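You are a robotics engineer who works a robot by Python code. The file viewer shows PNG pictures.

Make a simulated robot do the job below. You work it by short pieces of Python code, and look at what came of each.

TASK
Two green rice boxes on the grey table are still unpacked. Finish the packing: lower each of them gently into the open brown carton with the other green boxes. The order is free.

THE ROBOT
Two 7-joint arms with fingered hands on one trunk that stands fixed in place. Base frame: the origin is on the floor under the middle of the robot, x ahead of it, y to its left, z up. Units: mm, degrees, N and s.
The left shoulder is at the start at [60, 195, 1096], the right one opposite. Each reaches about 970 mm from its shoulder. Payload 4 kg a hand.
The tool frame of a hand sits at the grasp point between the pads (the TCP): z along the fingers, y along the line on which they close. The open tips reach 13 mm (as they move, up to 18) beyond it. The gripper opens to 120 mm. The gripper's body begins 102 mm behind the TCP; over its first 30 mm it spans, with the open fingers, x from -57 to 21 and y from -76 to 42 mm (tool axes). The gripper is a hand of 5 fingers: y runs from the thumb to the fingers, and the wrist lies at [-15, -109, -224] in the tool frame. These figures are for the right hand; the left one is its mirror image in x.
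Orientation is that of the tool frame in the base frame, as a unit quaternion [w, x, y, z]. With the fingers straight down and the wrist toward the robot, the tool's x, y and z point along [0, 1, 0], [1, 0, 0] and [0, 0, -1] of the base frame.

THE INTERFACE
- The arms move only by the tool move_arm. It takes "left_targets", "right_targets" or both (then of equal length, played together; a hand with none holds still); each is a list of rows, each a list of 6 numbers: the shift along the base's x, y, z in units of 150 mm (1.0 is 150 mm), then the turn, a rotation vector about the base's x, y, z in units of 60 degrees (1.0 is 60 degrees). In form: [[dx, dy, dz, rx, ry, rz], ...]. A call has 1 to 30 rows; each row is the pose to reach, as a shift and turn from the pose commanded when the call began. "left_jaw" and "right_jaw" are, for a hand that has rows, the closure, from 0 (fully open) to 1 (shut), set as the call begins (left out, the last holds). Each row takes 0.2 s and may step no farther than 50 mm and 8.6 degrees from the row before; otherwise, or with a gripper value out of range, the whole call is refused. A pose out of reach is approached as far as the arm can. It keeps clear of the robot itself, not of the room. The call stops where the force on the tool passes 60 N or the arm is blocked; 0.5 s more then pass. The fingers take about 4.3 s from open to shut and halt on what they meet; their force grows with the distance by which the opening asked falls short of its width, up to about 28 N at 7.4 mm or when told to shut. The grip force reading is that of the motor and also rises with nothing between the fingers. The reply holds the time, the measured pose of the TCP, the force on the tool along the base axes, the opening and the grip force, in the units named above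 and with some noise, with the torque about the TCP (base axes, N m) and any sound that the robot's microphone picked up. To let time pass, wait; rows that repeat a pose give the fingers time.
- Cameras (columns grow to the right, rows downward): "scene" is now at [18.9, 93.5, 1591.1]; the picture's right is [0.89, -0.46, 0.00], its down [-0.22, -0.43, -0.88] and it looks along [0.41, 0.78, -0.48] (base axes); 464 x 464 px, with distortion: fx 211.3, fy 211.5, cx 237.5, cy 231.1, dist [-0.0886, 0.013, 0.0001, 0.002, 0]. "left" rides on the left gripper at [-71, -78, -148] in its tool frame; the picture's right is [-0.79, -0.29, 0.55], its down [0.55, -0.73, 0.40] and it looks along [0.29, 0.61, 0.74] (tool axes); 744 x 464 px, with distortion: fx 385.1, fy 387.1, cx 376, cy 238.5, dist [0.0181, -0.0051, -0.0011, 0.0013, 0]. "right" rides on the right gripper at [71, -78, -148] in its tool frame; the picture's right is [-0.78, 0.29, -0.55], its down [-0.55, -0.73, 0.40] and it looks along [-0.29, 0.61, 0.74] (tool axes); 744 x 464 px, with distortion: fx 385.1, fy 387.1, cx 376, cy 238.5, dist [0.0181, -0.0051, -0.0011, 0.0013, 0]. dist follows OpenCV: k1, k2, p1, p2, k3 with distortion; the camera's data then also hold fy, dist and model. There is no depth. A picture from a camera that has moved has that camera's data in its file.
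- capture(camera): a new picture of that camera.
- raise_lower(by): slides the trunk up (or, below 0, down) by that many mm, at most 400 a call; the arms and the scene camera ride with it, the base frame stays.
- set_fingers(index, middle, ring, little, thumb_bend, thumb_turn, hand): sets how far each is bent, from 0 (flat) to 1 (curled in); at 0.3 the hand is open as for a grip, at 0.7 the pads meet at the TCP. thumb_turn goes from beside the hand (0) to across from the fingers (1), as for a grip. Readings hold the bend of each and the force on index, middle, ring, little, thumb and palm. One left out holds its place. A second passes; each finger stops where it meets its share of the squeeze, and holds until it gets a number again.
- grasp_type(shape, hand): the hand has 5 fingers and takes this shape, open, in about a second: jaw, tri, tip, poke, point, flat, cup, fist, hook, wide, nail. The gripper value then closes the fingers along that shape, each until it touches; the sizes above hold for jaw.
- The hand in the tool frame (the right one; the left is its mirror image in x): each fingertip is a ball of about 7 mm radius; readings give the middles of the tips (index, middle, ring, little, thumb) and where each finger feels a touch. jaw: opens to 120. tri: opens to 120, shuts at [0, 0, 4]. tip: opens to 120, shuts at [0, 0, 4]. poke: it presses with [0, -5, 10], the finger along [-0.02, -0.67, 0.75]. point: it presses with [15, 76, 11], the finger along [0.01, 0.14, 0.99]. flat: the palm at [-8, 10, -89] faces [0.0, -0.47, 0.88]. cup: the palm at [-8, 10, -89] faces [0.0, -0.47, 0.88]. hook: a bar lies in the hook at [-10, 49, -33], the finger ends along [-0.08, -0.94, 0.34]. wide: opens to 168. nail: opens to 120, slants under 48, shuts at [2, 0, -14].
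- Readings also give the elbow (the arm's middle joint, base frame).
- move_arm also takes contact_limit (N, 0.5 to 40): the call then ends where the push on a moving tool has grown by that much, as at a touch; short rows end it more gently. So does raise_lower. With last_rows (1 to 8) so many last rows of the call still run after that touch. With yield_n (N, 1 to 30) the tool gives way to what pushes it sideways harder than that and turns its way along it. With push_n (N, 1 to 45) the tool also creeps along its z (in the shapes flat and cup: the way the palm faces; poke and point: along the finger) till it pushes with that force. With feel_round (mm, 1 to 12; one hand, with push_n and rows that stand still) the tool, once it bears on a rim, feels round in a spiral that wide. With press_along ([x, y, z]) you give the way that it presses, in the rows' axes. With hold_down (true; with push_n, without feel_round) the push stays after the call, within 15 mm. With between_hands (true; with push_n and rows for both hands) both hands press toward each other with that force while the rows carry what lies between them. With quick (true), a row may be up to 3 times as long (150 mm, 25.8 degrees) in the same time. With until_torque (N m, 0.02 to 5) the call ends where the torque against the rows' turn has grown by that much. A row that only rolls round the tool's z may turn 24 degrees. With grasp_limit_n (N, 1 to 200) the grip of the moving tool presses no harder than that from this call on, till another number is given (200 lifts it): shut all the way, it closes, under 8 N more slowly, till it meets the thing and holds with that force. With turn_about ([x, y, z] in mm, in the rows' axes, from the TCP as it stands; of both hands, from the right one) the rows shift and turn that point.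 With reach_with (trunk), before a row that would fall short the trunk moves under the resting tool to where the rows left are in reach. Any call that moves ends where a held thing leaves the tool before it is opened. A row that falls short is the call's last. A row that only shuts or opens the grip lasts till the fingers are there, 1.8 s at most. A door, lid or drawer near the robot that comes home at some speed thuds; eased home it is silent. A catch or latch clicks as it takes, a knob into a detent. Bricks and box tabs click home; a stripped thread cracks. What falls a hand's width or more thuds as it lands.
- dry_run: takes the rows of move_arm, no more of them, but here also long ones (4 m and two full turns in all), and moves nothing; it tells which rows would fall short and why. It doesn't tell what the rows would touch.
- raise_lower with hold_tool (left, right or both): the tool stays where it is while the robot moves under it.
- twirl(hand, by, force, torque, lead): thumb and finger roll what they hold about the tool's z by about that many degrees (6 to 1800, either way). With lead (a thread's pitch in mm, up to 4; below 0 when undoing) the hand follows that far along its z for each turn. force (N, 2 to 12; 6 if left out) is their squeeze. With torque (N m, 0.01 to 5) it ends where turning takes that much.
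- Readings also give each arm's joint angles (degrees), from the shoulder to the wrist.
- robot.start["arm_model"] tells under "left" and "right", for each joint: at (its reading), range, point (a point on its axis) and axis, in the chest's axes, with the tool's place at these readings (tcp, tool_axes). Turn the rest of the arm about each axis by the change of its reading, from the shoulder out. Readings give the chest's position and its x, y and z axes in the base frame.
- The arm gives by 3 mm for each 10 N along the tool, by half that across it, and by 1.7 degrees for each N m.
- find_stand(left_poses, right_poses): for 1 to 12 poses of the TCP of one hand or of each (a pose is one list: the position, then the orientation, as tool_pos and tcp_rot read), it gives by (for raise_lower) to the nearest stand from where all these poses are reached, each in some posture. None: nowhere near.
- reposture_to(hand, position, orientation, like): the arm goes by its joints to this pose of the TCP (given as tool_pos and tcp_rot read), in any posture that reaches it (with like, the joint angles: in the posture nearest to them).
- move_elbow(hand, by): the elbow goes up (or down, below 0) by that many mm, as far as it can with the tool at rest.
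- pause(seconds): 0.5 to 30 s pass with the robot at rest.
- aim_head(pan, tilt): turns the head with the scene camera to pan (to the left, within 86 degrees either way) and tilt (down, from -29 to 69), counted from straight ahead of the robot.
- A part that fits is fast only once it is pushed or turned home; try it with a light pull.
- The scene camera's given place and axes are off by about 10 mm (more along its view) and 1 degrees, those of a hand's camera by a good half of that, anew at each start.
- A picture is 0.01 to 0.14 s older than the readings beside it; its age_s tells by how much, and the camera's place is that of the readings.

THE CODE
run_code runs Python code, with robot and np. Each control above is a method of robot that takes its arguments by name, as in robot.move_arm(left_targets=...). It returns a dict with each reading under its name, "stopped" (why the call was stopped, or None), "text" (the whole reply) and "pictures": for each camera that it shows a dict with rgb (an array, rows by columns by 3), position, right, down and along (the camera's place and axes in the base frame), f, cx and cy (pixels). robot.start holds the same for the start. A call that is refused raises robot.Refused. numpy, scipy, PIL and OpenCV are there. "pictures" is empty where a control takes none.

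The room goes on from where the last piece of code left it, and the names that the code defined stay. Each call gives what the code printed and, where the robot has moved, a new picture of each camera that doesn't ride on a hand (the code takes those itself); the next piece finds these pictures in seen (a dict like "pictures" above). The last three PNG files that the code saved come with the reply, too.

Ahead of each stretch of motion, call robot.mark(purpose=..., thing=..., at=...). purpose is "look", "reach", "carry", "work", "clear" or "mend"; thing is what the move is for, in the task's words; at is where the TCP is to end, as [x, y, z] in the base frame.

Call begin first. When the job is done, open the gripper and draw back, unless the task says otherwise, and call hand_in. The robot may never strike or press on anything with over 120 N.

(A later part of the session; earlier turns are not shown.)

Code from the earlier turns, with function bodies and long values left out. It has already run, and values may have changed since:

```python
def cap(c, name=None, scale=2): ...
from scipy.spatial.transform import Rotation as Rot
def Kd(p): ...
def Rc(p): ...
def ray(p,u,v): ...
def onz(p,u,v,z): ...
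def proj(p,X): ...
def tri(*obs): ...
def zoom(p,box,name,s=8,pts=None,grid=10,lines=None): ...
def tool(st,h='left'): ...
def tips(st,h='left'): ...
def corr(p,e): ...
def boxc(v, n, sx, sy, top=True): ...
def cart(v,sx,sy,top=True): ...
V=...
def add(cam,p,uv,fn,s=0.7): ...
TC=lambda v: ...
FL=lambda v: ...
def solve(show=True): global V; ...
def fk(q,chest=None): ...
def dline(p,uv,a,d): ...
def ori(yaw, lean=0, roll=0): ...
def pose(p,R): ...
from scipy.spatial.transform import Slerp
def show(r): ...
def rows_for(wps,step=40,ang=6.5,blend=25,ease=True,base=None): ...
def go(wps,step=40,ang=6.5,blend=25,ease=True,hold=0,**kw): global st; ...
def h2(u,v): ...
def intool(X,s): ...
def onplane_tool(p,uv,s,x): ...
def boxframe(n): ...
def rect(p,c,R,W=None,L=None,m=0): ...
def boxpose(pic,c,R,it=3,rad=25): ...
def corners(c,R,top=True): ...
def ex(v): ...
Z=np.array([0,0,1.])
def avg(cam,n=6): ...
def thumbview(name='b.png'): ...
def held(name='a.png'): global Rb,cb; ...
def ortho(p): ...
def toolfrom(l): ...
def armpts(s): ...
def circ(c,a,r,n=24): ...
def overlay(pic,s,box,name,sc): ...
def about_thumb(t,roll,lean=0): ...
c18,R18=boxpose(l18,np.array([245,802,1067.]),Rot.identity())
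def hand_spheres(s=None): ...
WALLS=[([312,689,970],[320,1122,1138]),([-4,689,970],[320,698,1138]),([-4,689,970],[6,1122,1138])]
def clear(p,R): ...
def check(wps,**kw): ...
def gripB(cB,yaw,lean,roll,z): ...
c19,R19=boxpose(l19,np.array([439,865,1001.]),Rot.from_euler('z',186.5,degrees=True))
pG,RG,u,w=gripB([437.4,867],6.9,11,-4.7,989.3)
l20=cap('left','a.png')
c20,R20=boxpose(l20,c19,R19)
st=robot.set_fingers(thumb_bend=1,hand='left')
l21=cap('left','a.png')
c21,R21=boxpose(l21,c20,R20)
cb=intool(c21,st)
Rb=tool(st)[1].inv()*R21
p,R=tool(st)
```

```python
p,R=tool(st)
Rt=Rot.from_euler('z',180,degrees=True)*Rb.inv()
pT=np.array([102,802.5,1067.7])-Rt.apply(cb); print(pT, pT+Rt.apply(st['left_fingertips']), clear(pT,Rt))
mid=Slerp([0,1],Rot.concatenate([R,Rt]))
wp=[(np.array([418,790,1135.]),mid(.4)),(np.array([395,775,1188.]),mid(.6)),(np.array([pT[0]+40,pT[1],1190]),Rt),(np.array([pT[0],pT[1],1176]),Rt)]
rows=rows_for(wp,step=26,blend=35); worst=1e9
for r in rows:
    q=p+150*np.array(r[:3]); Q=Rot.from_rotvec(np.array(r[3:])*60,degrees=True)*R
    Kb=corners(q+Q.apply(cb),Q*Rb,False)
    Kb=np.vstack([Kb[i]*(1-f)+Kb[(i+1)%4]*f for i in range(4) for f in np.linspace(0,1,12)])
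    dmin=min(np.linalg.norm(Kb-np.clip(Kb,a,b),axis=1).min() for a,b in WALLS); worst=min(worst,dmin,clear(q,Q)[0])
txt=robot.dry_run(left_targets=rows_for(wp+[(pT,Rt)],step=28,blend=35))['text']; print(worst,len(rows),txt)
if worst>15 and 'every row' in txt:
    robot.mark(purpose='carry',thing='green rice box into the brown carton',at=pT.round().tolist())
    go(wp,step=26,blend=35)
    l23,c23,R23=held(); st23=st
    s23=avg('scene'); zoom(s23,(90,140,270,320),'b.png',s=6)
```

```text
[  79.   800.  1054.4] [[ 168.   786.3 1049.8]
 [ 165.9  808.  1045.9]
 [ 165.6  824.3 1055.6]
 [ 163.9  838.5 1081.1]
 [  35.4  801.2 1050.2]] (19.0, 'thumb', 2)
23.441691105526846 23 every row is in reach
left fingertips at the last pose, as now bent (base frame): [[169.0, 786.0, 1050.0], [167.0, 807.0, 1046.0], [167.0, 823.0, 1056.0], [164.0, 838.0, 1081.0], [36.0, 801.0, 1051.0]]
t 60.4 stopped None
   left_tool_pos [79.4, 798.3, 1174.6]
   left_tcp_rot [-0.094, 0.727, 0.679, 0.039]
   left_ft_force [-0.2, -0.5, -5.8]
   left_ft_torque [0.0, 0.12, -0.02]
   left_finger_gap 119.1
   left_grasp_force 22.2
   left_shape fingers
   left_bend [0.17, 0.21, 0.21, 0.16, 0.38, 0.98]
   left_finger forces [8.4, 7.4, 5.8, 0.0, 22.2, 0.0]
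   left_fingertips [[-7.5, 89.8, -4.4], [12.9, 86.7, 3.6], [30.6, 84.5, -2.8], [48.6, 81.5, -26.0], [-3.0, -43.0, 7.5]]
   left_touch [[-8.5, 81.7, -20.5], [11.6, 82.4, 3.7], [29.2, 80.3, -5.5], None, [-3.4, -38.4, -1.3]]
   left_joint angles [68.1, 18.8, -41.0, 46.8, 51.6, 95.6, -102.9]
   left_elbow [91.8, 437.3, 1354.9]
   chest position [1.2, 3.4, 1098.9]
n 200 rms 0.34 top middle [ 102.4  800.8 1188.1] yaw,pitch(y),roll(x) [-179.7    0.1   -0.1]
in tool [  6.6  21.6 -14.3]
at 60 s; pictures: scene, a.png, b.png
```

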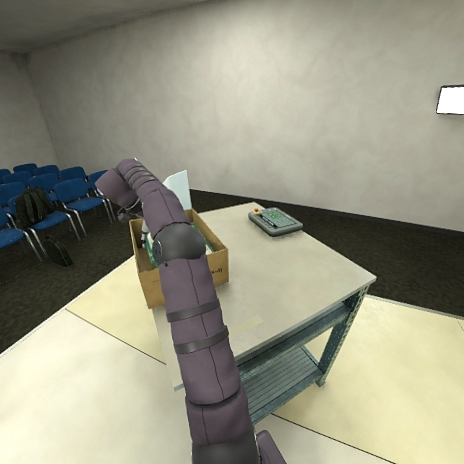

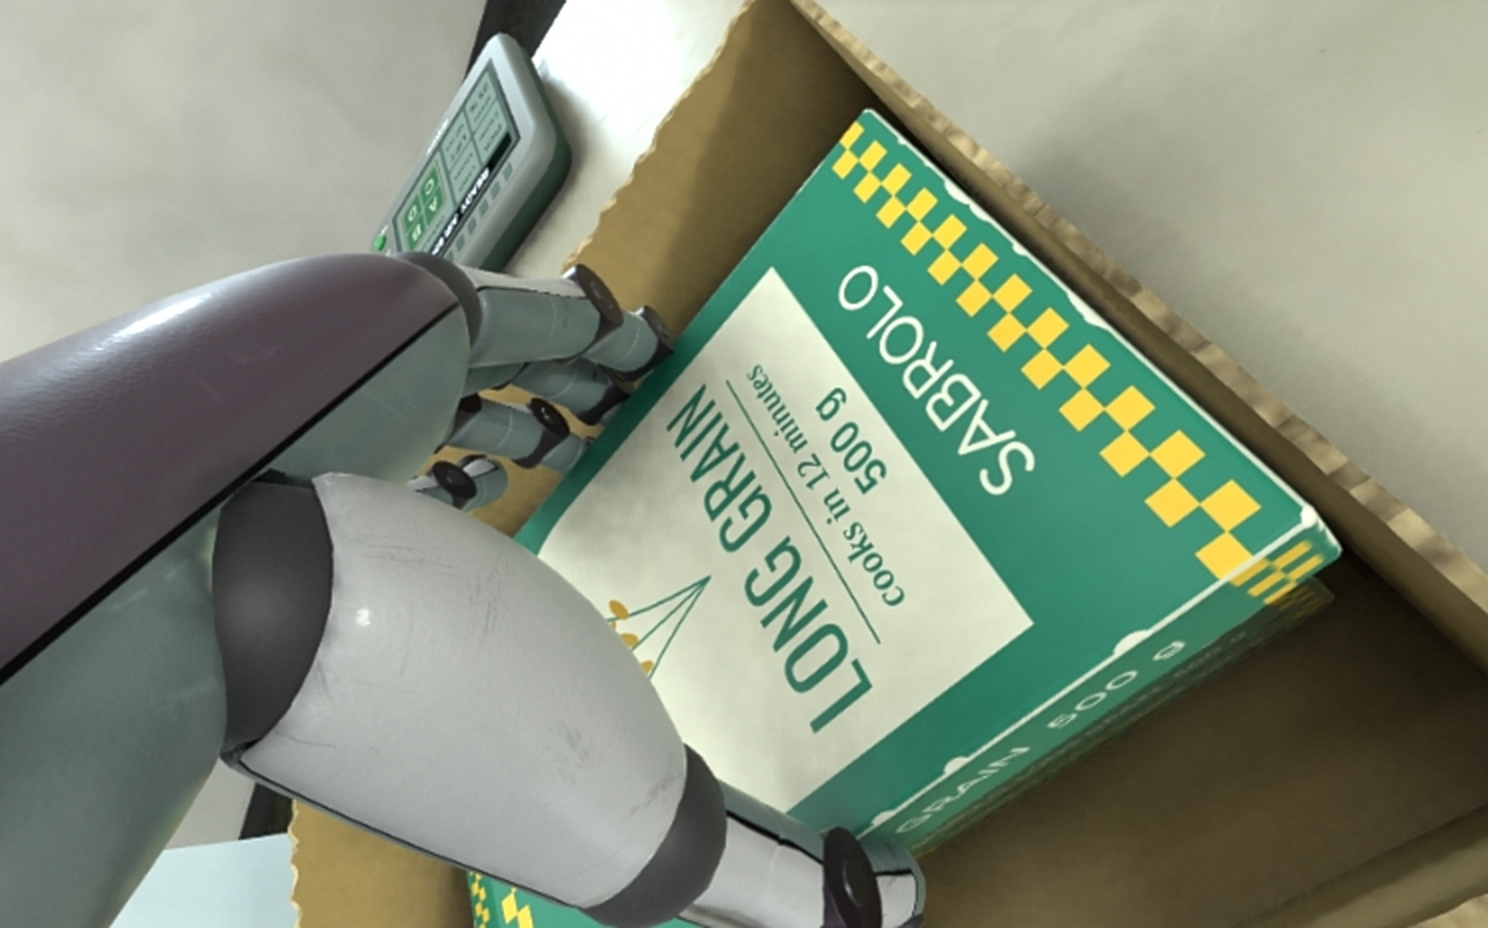

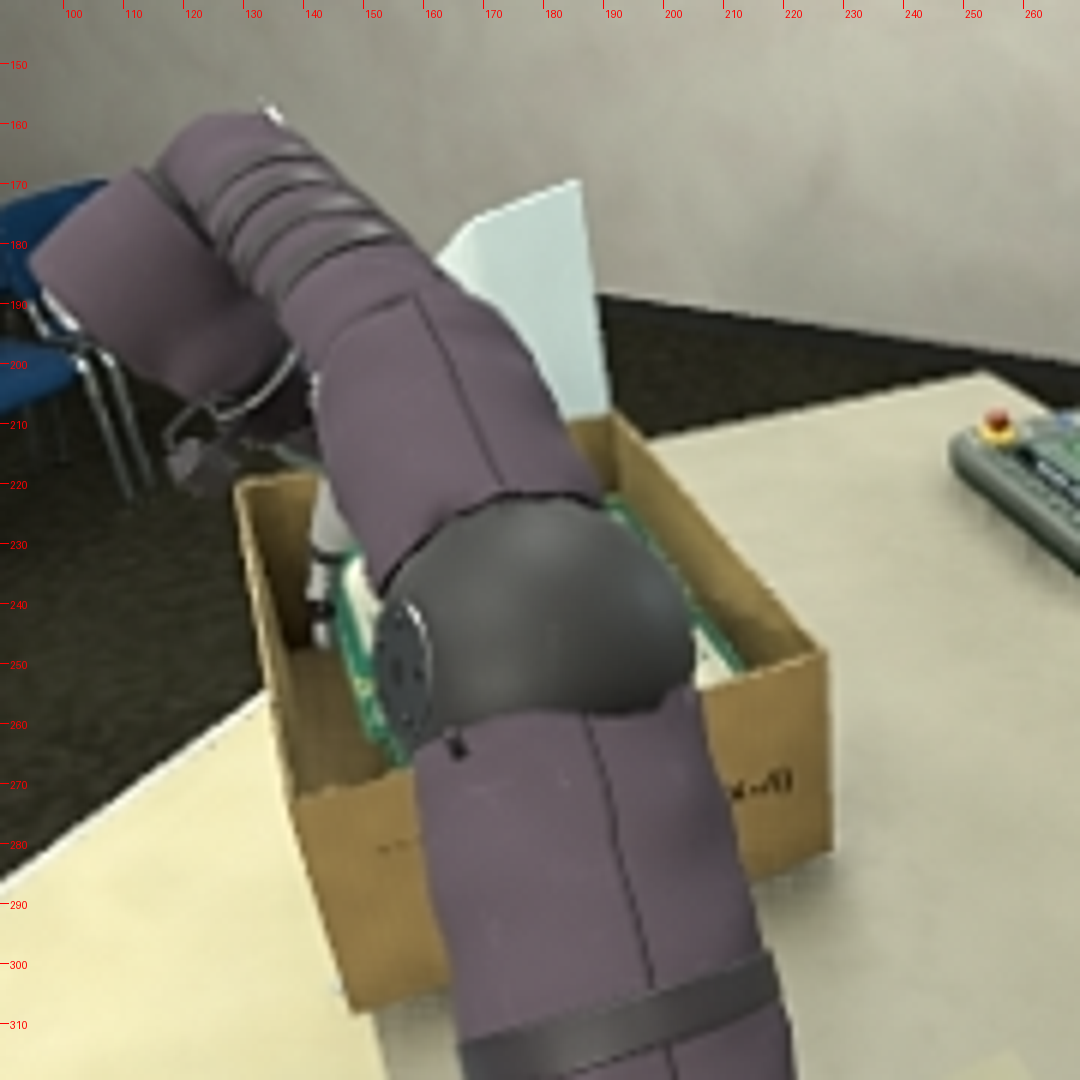

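```python
L=corr(l23,V['left'])
W_=[onz(L,*h2(*q),1135) for q in [(1488,612),(1350,493),(1488,895),(1432,927)]]; print(W_, corners(c23,R23))
if max(W_[0][1],W_[1][1])<702 and W_[2][0]<15:
    p,R=tool(st)
    go([(np.array([79,800,1090.]),R)],step=18)
    p,R=tool(st)
    if st['stopped'] is None and st['left_ft_force'][2]<-3.5:
        go([(np.array([79,800,1070.]),R),(np.array([79,800,1047.]),R)],step=4,ease=False,blend=4,contact_limit=3.5)
    l24,c24,R24=held(); print(tips(st))
    s24=avg('scene'); zoom(s24,(90,140,270,320),'b.png',s=6)
```

```text
[array([  28.8,  697.4, 1135. ]), array([  54.7,  697.2, 1135. ]), array([  -2. ,  726.3, 1135. ]), array([  -2.7,  735.5, 1135. ])] [[ 162.2  707.3 1188. ]
 [  43.7  706.7 1187.8]
 [  42.7  894.3 1188.1]
 [ 161.2  894.9 1188.3]]
t 62.3 stopped None
   left_tool_pos [79.9, 801.6, 1091.3]
   left_tcp_rot [-0.094, 0.727, 0.679, 0.039]
   left_ft_force [0.0, 0.9, -4.6]
   left_ft_torque [-0.01, 0.15, -0.03]
   left_finger_gap 119.1
   left_grasp_force 22.3
   left_shape fingers
   left_bend [0.17, 0.21, 0.21, 0.16, 0.38, 0.98]
   left_finger forces [8.6, 7.6, 6.0, 0.0, 22.3, 0.0]
   left_fingertips [[-7.5, 89.8, -4.4], [12.9, 86.7, 3.6], [30.6, 84.5, -2.8], [48.6, 81.5, -26.0], [-4.2, -44.0, 7.0]]
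   left_touch [[-9.1, 82.0, -20.4], [10.5, 81.8, 4.0], [28.7, 79.7, -5.3], None, [-3.0, -37.7, -0.7]]
   left_joint angles [65.7, 19.6, -40.5, 59.6, 50.7, 85.2, -111.1]
   left_elbow [98.6, 437.6, 1351.1]
   chest position [1.2, 3.4, 1098.9]
t 65.2 stopped stopped in row 12 (left hand): the force on the tool changed by as much as was asked; the commanded pose now lies on the row's line, as far along as the tool got
   left_tool_pos [77.0, 798.4, 1056.3]
   left_tcp_rot [-0.094, 0.727, 0.679, 0.039]
   left_ft_force [-0.1, -0.3, -3.6]
   left_ft_torque [-0.01, 0.1, 0.0]
   left_finger_gap 119.1
   left_grasp_force 21.9
   left_shape fingers
   left_bend [0.17, 0.21, 0.21, 0.16, 0.38, 0.99]
   left_finger forces [8.6, 7.4, 5.9, 0.1, 22.0, 0.0]
   left_fingertips [[-7.5, 89.8, -4.4], [12.9, 86.7, 3.6], [30.6, 84.5, -2.8], [48.6, 81.5, -26.0], [-3.2, -43.1, 7.2]]
   left_touch [[-8.5, 82.3, -21.5], [11.1, 81.6, 3.5], [29.3, 79.6, -4.7], None, [-2.8, -37.6, -1.3]]
   left_joint angles [66.0, 20.5, -39.9, 63.9, 51.3, 81.6, -114.6]
   left_elbow [97.1, 443.4, 1345.7]
   chest position [1.2, 3.2, 1098.8]
n 178 rms 0.37 top middle [ 101.5  801.3 1067.8] yaw,pitch(y),roll(x) [-179.7   -0.1    0. ]
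in tool [  6.8  23.3 -12.5]
[[ 166.1  784.8 1051.7]
 [ 163.9  806.5 1047.9]
 [ 163.5  822.8 1057.6]
 [ 163.5  836.2 1083.9]
 [  33.4  799.2 1052.3]]
at 65 s; pictures: scene, a.png, b.png
```

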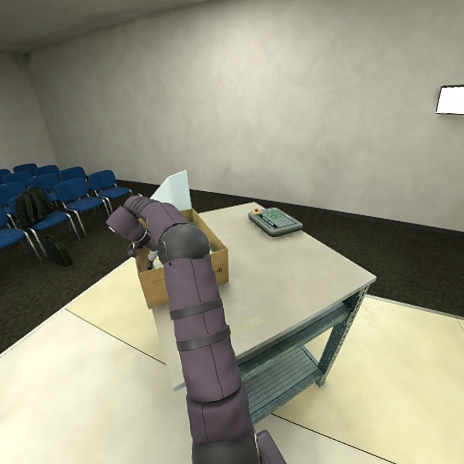

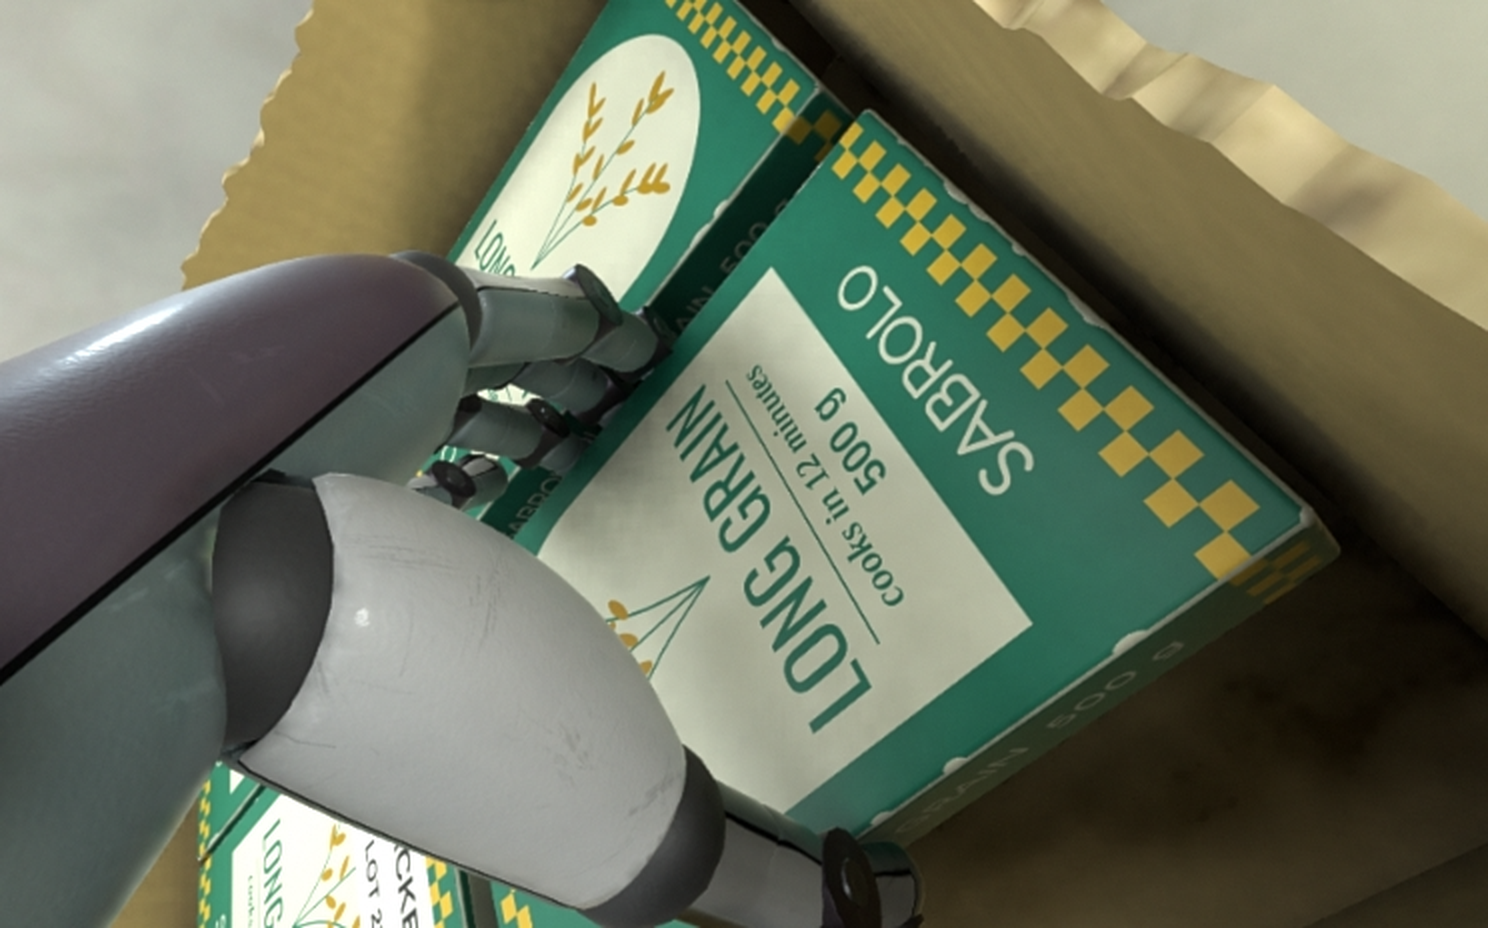

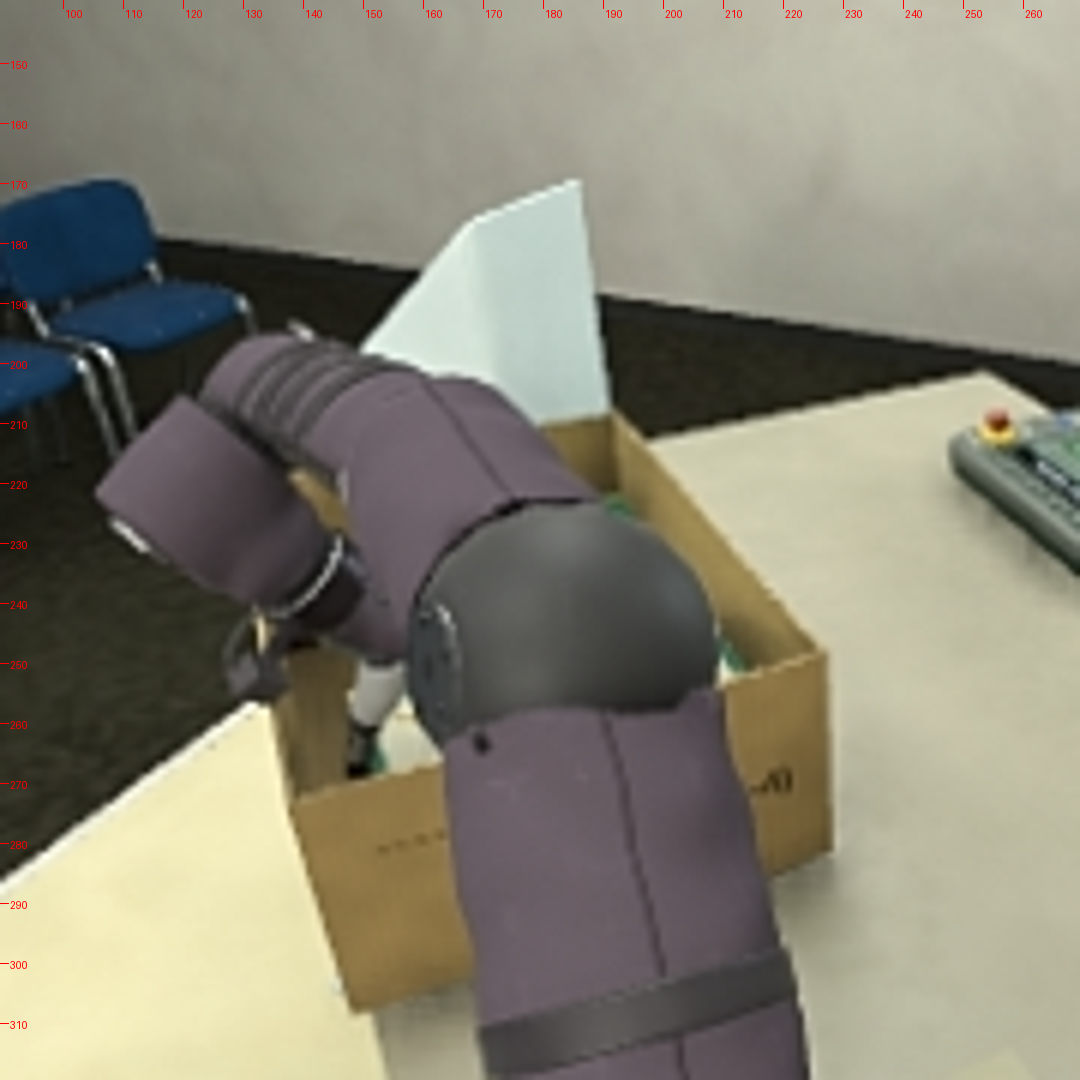

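```python
robot.mark(purpose='clear',thing='green rice box in the brown carton',at=st['left_tool_pos'])
st=robot.set_fingers(thumb_bend=.365,hand='left'); show(st)
l25,c25,R25=held()
try: cA2,RA2=boxpose(l25,c18,R18,rad=8)
except Exception as e: print(e)
tt=np.array(st['left_fingertips'][4]); t0=tips(st)[4]; print(t0)
p,R=tool(st)
WALLS[2]=([-8,689,970],[3,1122,1138])
wp=[about_thumb([t0[0]+3,c25[1]+2,1053],7,-1.5),about_thumb([t0[0]+6,c25[1]+2,1053],13,-3),about_thumb([t0[0]+16,c25[1]+2,1053],15,-4),about_thumb([60,c25[1]+2,1053],15,-4)]
for q,Q in wp: print(q,'tips',(q+Q.apply(st['left_fingertips']))[:2],'cam',q+Q.apply([-71,-78,-148]),clear(q,Q))
print(robot.dry_run(left_targets=rows_for(wp,step=8,ang=4,blend=5))['text'])
```

```text
t 66.2 stopped None
   left_tool_pos [78.7, 799.4, 1058.1]
   left_tcp_rot [-0.093, 0.728, 0.678, 0.041]
   left_ft_force [0.7, 1.1, -2.1]
   left_mean force [0.98, 0.14, -2.45]
   left_ft_torque [-0.01, 0.0, -0.08]
   left_finger_gap 123.8
   left_grasp_force 6.1
   left_shape fingers
   left_bend [0.17, 0.22, 0.21, 0.14, 0.38, 0.99]
   left_finger forces [0.0, 5.2, 0.9, 0.0, 5.2, 0.1]
   left_fingertips [[-7.5, 89.8, -4.4], [9.5, 85.5, 3.6], [28.4, 83.9, -3.6], [49.4, 83.5, -26.8], [-6.1, -48.0, 6.4]]
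   left_touch [None, [10.5, 80.2, 3.7], [28.3, 78.4, -2.7], None, [-4.0, -41.4, -8.0]]
   left_joint angles [66.1, 20.5, -39.8, 63.8, 51.5, 81.8, -114.7]
   left_elbow [97.1, 443.4, 1345.7]
   chest position [1.2, 3.2, 1098.9]
n 187 rms 0.33 top middle [  99.4  800.1 1067.1] yaw,pitch(y),roll(x) [-179.6   -0.1    0.1]
in tool [  4.   19.8 -10. ]
n 84 rms 0.25 top middle [ 240.5  802.7 1066.7] yaw,pitch(y),roll(x) [-0.1  0.1 -0. ]
[  30.1  797.7 1054.5]
[  80.9  803.9 1062.4] tips [[ 169.8  789.9 1069.4]
 [ 166.9  808.3 1064.2]] cam [  -8.9  714.7 1192.8] (16.4, 'thumb', 2)
[  82.7  804.  1067.3] tips [[ 170.2  789.9 1083.9]
 [ 168.   808.1 1078. ]] cam [ -20.8  718.5 1189.8] (12.5, 'thumb', 2)
[  92.2  804.1 1068.9] tips [[ 179.   789.9 1088.8]
 [ 177.1  808.  1082.5]] cam [ -15.9  721.  1189.2] (20.2, 'thumb', 2)
[ 106.1  804.1 1068.9] tips [[ 193.   789.9 1088.8]
 [ 191.   808.  1082.5]] cam [  -2.   721.  1189.2] (34.1, 'thumb', 2)
every row is in reach
left fingertips at the last pose, as now bent (base frame): [[193.0, 791.0, 1087.0], [190.0, 809.0, 1081.0], [188.0, 826.0, 1091.0], [184.0, 844.0, 1116.0], [60.0, 802.0, 1052.0]]
at 66 s; pictures: scene, a.png
```

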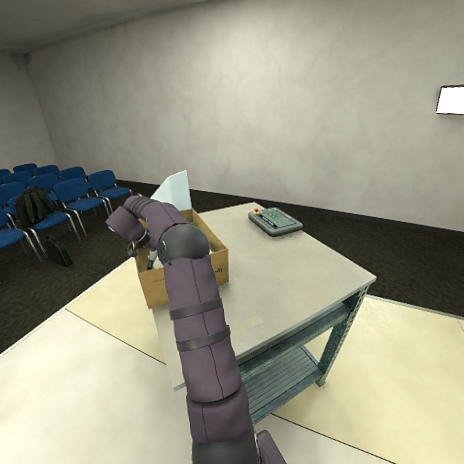

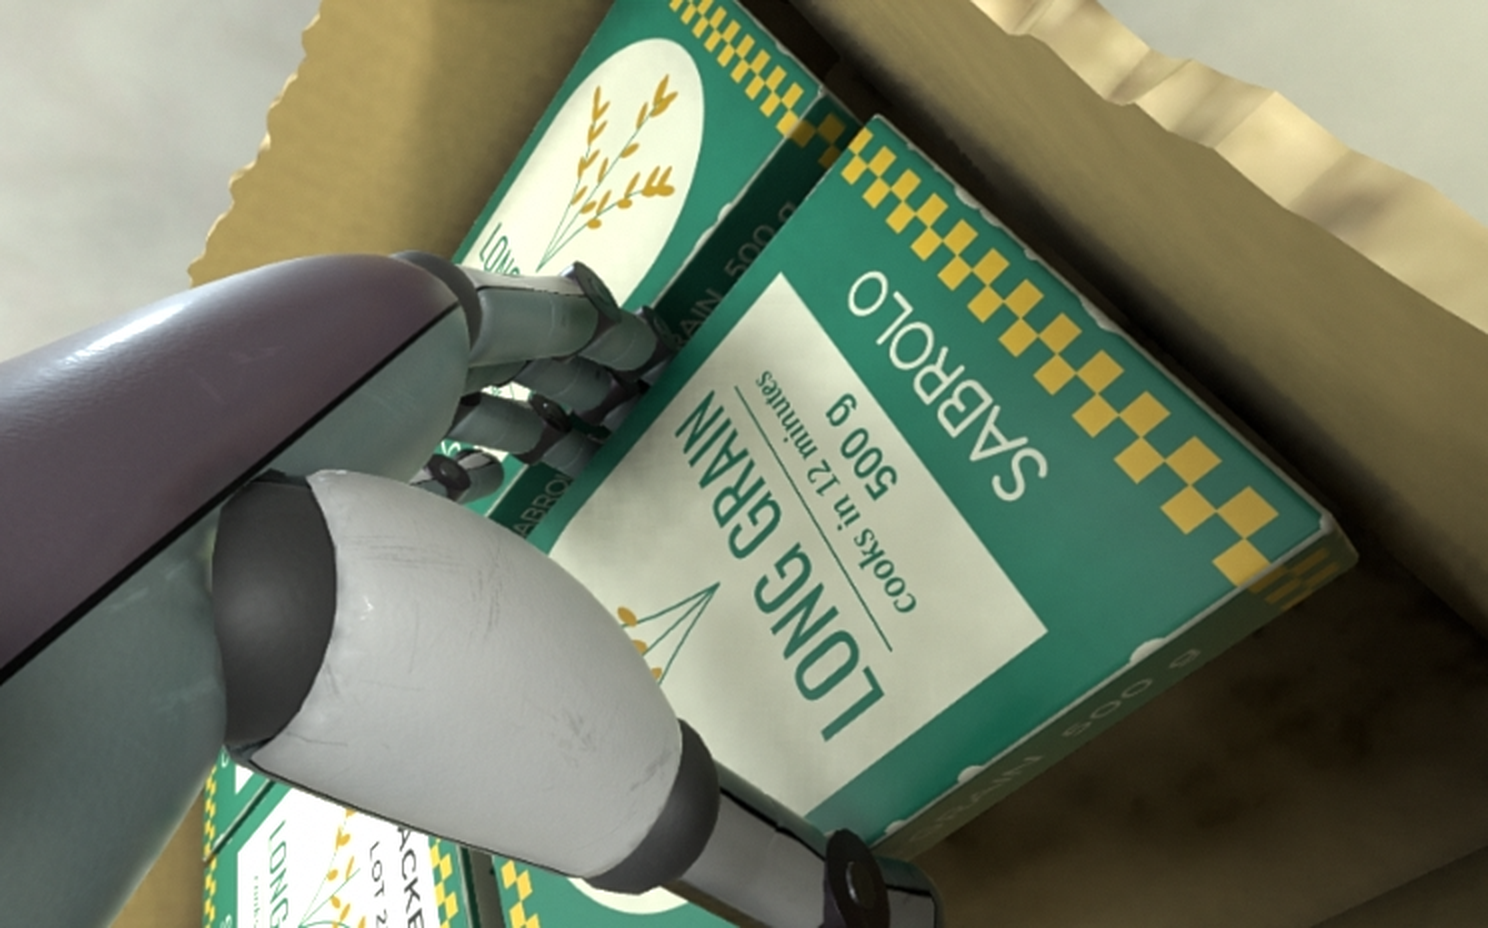

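```python
st=robot.set_fingers(thumb_bend=.35,hand='left'); show(st)
l25,c25,R25=held(); print(tips(st))
```

```text
t 67.7 stopped None
   left_tool_pos [77.5, 799.7, 1057.6]
   left_tcp_rot [-0.092, 0.728, 0.678, 0.04]
   left_ft_force [0.4, 1.0, -0.5]
   left_mean force [0.46, 0.49, -0.5]
   left_ft_torque [0.03, 0.0, -0.06]
   left_finger_gap 122.8
   left_grasp_force 3.8
   left_shape fingers
   left_bend [0.17, 0.22, 0.21, 0.16, 0.39, 0.97]
   left_finger forces [0.3, 3.1, 0.3, 0.0, 3.6, 0.0]
   left_fingertips [[-7.1, 90.3, -4.7], [11.3, 86.9, 3.0], [28.4, 85.2, -4.3], [49.1, 80.8, -25.7], [-9.6, -46.7, 6.7]]
   left_touch [[-9.2, 80.0, -19.4], [9.9, 79.7, 3.0], [28.6, 78.6, -3.9], None, [-8.0, -39.6, -9.0]]
   left_joint angles [66.3, 20.6, -39.8, 63.6, 51.5, 82.1, -114.8]
   left_elbow [97.1, 443.4, 1345.7]
   chest position [1.1, 3.2, 1098.9]
n 190 rms 0.41 top middle [  99.2  799.6 1067.2] yaw,pitch(y),roll(x) [-179.5   -0.2   -0. ]
in tool [  3.3  20.8 -10.9]
[[ 167.1  786.1 1053.7]
 [ 164.6  805.8 1049.8]
 [ 164.7  821.3 1060.2]
 [ 163.4  837.9 1085.3]
 [  29.9  794.5 1053. ]]
at 68 s; pictures: scene, a.png
```

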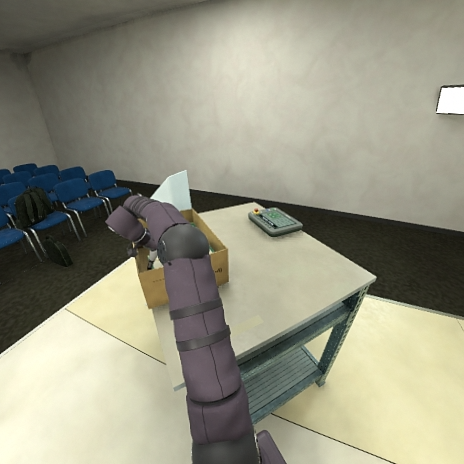

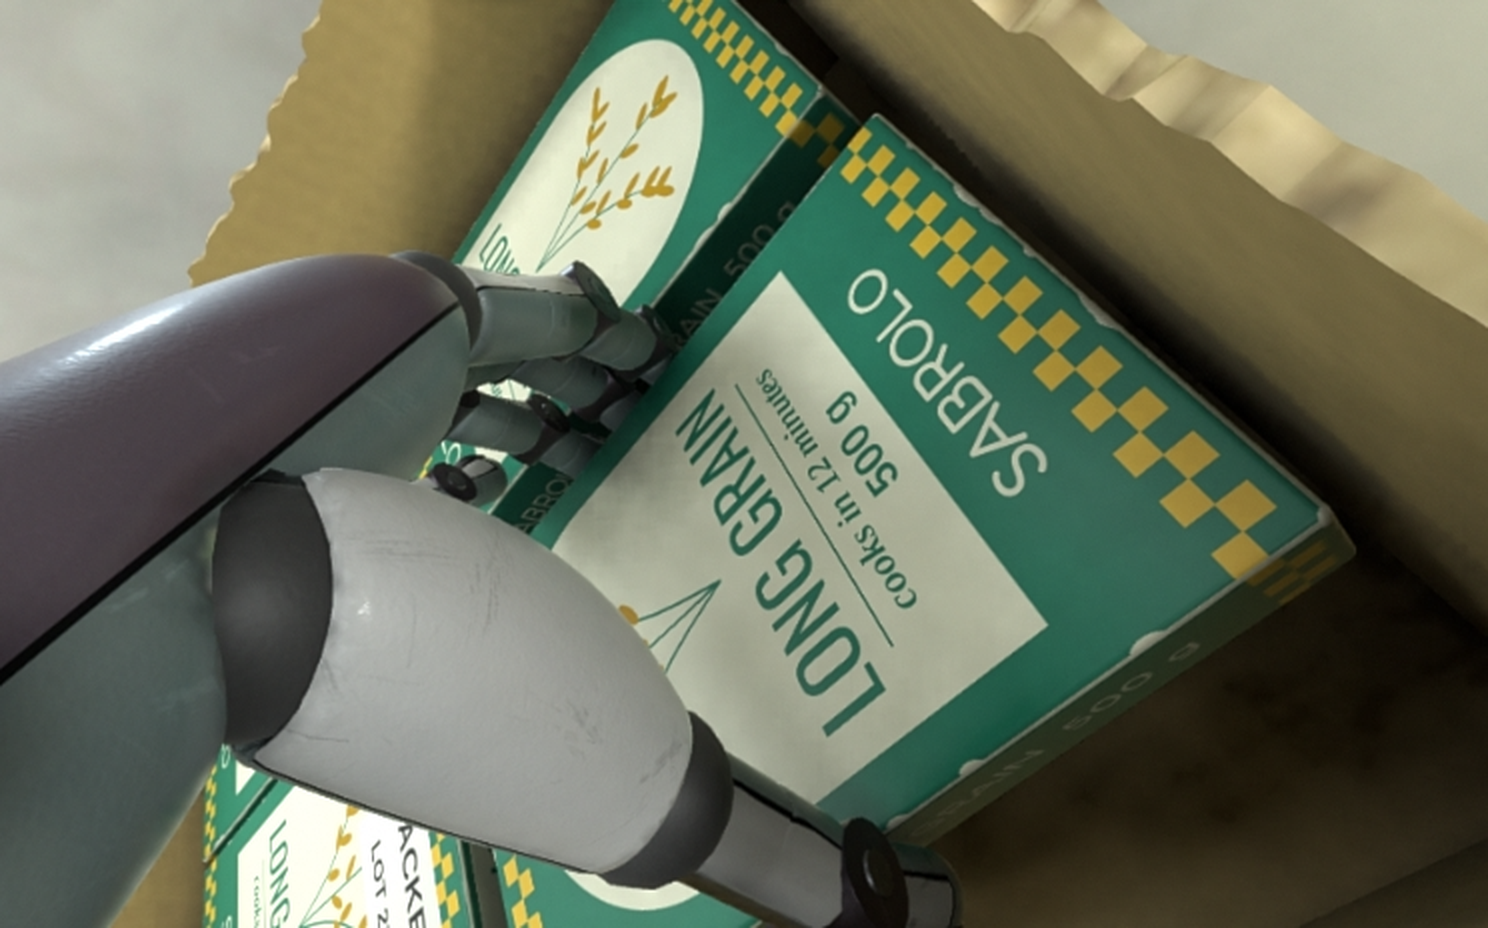

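```python
st=robot.set_fingers(thumb_bend=.335,thumb_turn=1,hand='left'); show(st)
l25,c25,R25=held(); print(tips(st))
```

```text
t 68.6 stopped None
   left_tool_pos [77.4, 799.6, 1057.6]
   left_tcp_rot [-0.091, 0.729, 0.678, 0.041]
   left_ft_force [-0.3, 1.2, 0.2]
   left_mean force [-0.2, 1.05, 0.47]
   left_ft_torque [0.0, -0.03, -0.13]
   left_finger_gap 121.5
   left_grasp_force 3.4
   left_shape fingers
   left_bend [0.17, 0.21, 0.21, 0.16, 0.4, 0.96]
   left_finger forces [0.6, 2.5, 0.6, 0.0, 3.7, 0.1]
   left_fingertips [[-6.8, 90.9, -4.7], [11.1, 85.9, 4.0], [28.0, 84.1, -3.9], [49.1, 80.8, -25.7], [-13.0, -45.7, 5.9]]
   left_touch [[-8.9, 80.5, -18.2], [10.0, 80.0, 3.1], [26.9, 78.6, -2.8], None, [-10.6, -39.0, -3.1]]
   left_joint angles [66.5, 20.6, -39.7, 63.5, 51.8, 82.2, -115.0]
   left_elbow [98.5, 445.1, 1346.1]
   chest position [1.1, 3.2, 1098.9]
n 171 rms 0.37 top middle [  99.3  798.7 1067.6] yaw,pitch(y),roll(x) [-179.3   -0.2    0.1]
in tool [  2.7  21.1 -11.3]
[[ 167.6  786.1 1054. ]
 [ 163.5  805.6 1049.1]
 [ 163.5  820.8 1060.1]
 [ 163.3  837.6 1085.6]
 [  30.5  790.9 1053. ]]
at 69 s; pictures: scene, a.png
```

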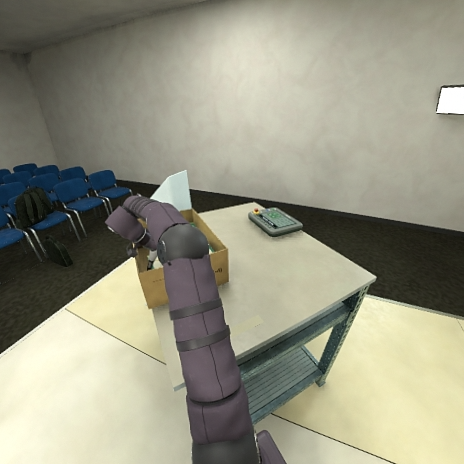

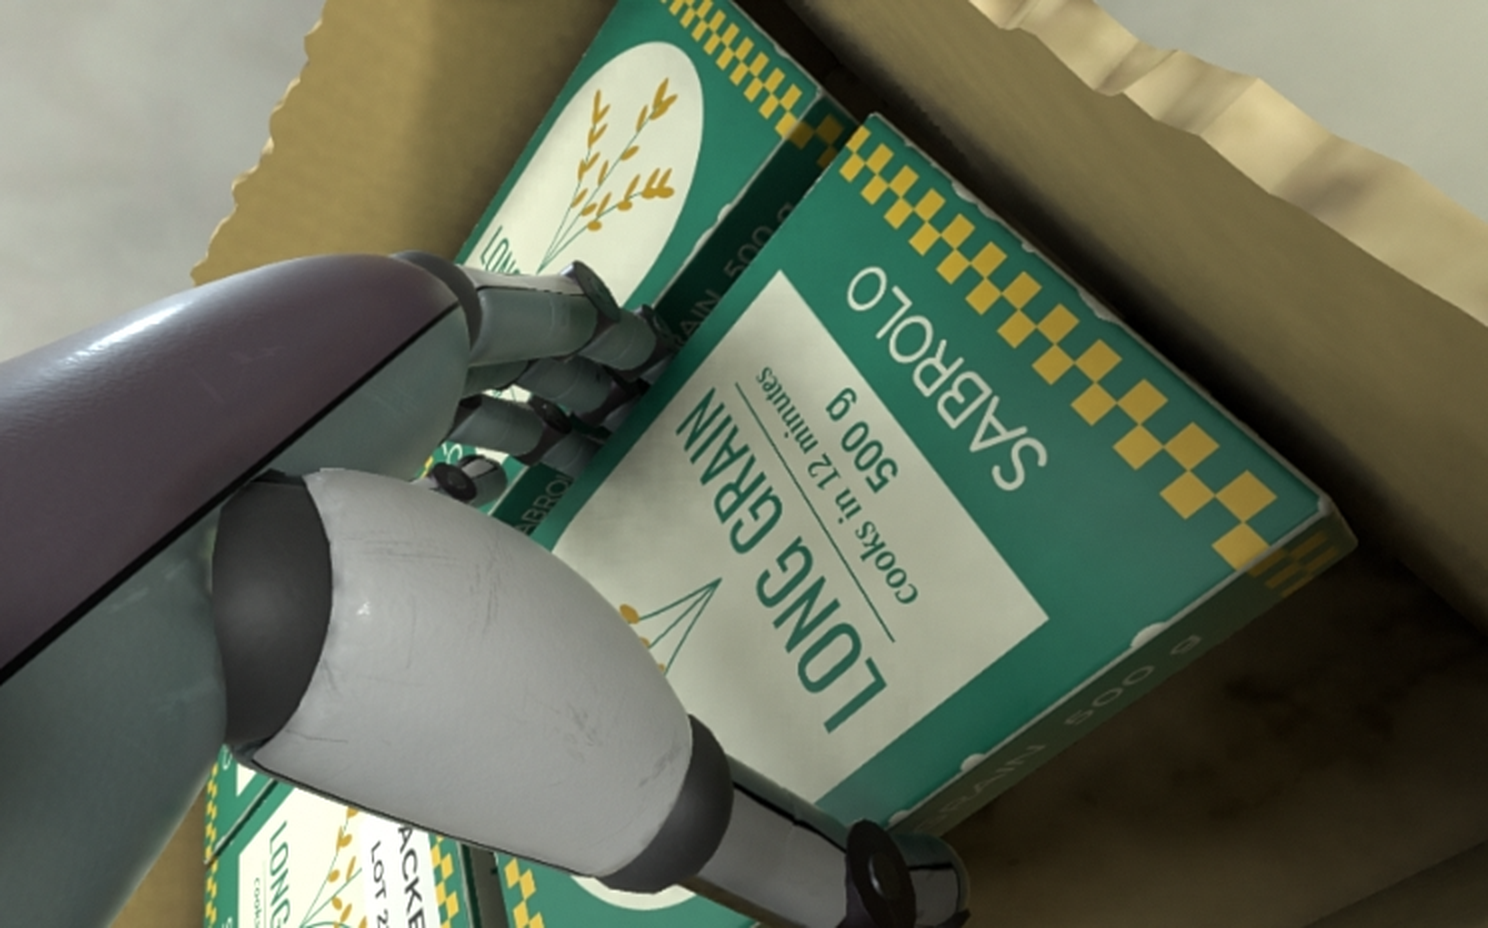

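```python
st=robot.set_fingers(index=.16,middle=.195,ring=.19,thumb_bend=.31,thumb_turn=.95,hand='left'); show(st)
l25,c25,R25=held(); print(tips(st))
```

```text
t 70.1 stopped None
   left_tool_pos [75.6, 798.2, 1057.8]
   left_tcp_rot [-0.093, 0.727, 0.679, 0.04]
   left_ft_force [-3.1, 0.8, 1.9]
   left_mean force [-1.4, 0.1, 0.59]
   left_ft_torque [-0.02, 0.02, -0.03]
   left_finger_gap 125.2
   left_grasp_force 2.9
   left_shape fingers
   left_bend [0.16, 0.19, 0.19, 0.17, 0.36, 0.95]
   left_finger forces [0.9, 0.0, 0.1, 0.0, 4.5, 0.1]
   left_fingertips [[-8.7, 93.3, -6.1], [10.9, 89.9, 2.4], [28.6, 87.6, -5.3], [48.9, 80.0, -25.8], [-11.6, -45.3, 8.0]]
   left_touch [[-8.7, 82.5, -19.8], None, None, None, [-9.8, -36.8, -9.7]]
   left_joint angles [66.4, 20.6, -39.8, 63.8, 51.7, 81.9, -115.0]
   left_elbow [98.7, 443.3, 1345.9]
   chest position [0.2, 2.3, 1099.2]
n 182 rms 0.32 top middle [  99.5  800.7 1068.7] yaw,pitch(y),roll(x) [-179.2   -0.3   -0. ]
in tool [  6.2  22.7 -11.8]
[[ 168.2  782.9 1054.6]
 [ 165.7  803.9 1050.2]
 [ 165.2  819.9 1061.2]
 [ 160.6  836.4 1085.6]
 [  29.1  791.1 1051.5]]
at 70 s; pictures: scene, a.png
```

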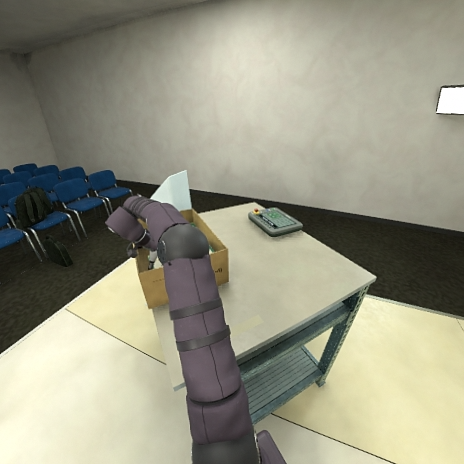

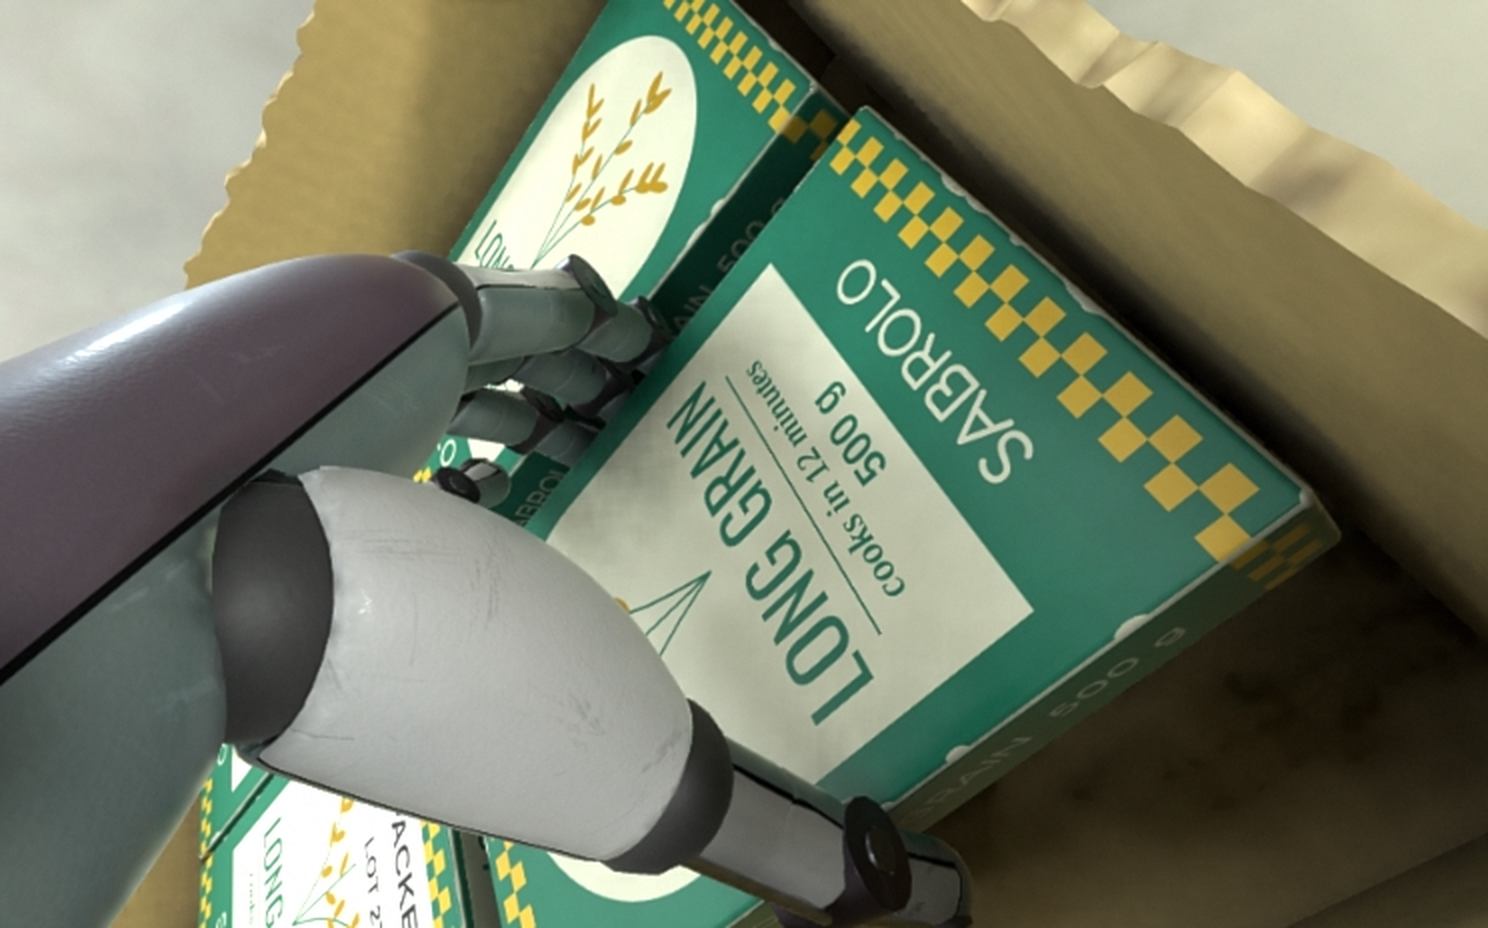

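```python
tt=np.array(st['left_fingertips'][4]); t0=tips(st)[4]; p,R=tool(st)
wp=[about_thumb([t0[0]+2,t0[1]+.5,1053],7,-1),about_thumb([t0[0]+5,t0[1]+1,1053.5],13,-2),about_thumb([t0[0]+14,t0[1]+2.5,1053.5],15,-2),about_thumb([55,t0[1]+4.5,1053.5],15,-2)]
for q,Q in wp: print(q,'tips',(q+Q.apply(st['left_fingertips']))[:2].tolist(),clear(q,Q))
robot.mark(purpose='work',thing='green rice box, slid to its place in the brown carton',at=wp[-1][0].round().tolist())
go(wp,step=6,ang=3,blend=4,contact_limit=8)
l26=cap('left','a.png'); c26,R26=boxpose(l26,np.array([120,802,1067.]),R25)
try: boxpose(l26,c18,R18,rad=10)
except Exception as e: print(e)
print(tips(st))
```

```text
[  76.5  798.8 1064.8] tips [[168.75441799396725, 783.4334674722575, 1073.1974458766842], [166.85747662315305, 804.3778643947679, 1068.1275493305968]] (12.1, 'thumb', 2)
[  78.   799.4 1069.9] tips [[168.85734569429246, 783.9918430342127, 1088.1115032467342], [167.58280636407204, 804.849262288993, 1082.5156466075734]] (8.0, 'thumb', 2)
[  86.4  800.9 1071.4] tips [[176.5673443386405, 785.4918430342127, 1092.7926249221928], [175.48887400366925, 806.349262288993, 1087.1556963465493]] (14.7, 'thumb', 2)
[  98.3  802.9 1071.4] tips [[188.44563991013896, 787.4918430342127, 1092.7926249221928], [187.36716957516768, 808.349262288993, 1087.1556963465493]] (26.6, 'thumb', 2)
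t 71.6 stopped stopped in row 6 (left hand): the held thing left the tool; the commanded pose is now the measured one
   left_tool_pos [81.7, 800.1, 1068.2]
   left_tcp_rot [-0.011, 0.721, 0.685, 0.105]
   left_ft_force [0.5, 0.2, -0.5]
   left_ft_torque [-0.02, -0.01, 0.0]
   left_finger_gap 141.1
   left_grasp_force 0.1
   left_shape fingers
   left_bend [0.16, 0.19, 0.19, 0.17, 0.35, 0.99]
   left_finger forces [0.0, 0.0, 0.0, 0.0, 0.0, 0.1]
   left_fingertips [[-7.3, 92.3, -5.6], [11.1, 91.4, 4.0], [28.5, 88.1, -3.7], [48.9, 80.0, -25.8], [-3.4, -62.9, 3.1]]
   left_joint angles [76.5, 23.3, -35.6, 59.1, 64.0, 91.1, -116.0]
   left_elbow [75.4, 458.9, 1329.7]
   chest position [0.3, 2.6, 1099.1]
n 213 rms 0.33 top middle [ 101.5  799.4 1068. ] yaw,pitch(y),roll(x) [-179.2   -0.1    0.1]
n 88 rms 0.2 top middle [ 241.2  802.6 1067.7] yaw,pitch(y),roll(x) [-0.   0.  -0.1]
[[ 172.   786.3 1084.3]
 [ 173.2  806.1 1077.8]
 [ 169.5  822.2 1087.8]
 [ 159.3  839.2 1111.8]
 [  19.7  801.1 1056.6]]
at 72 s; pictures: scene, a.png
```

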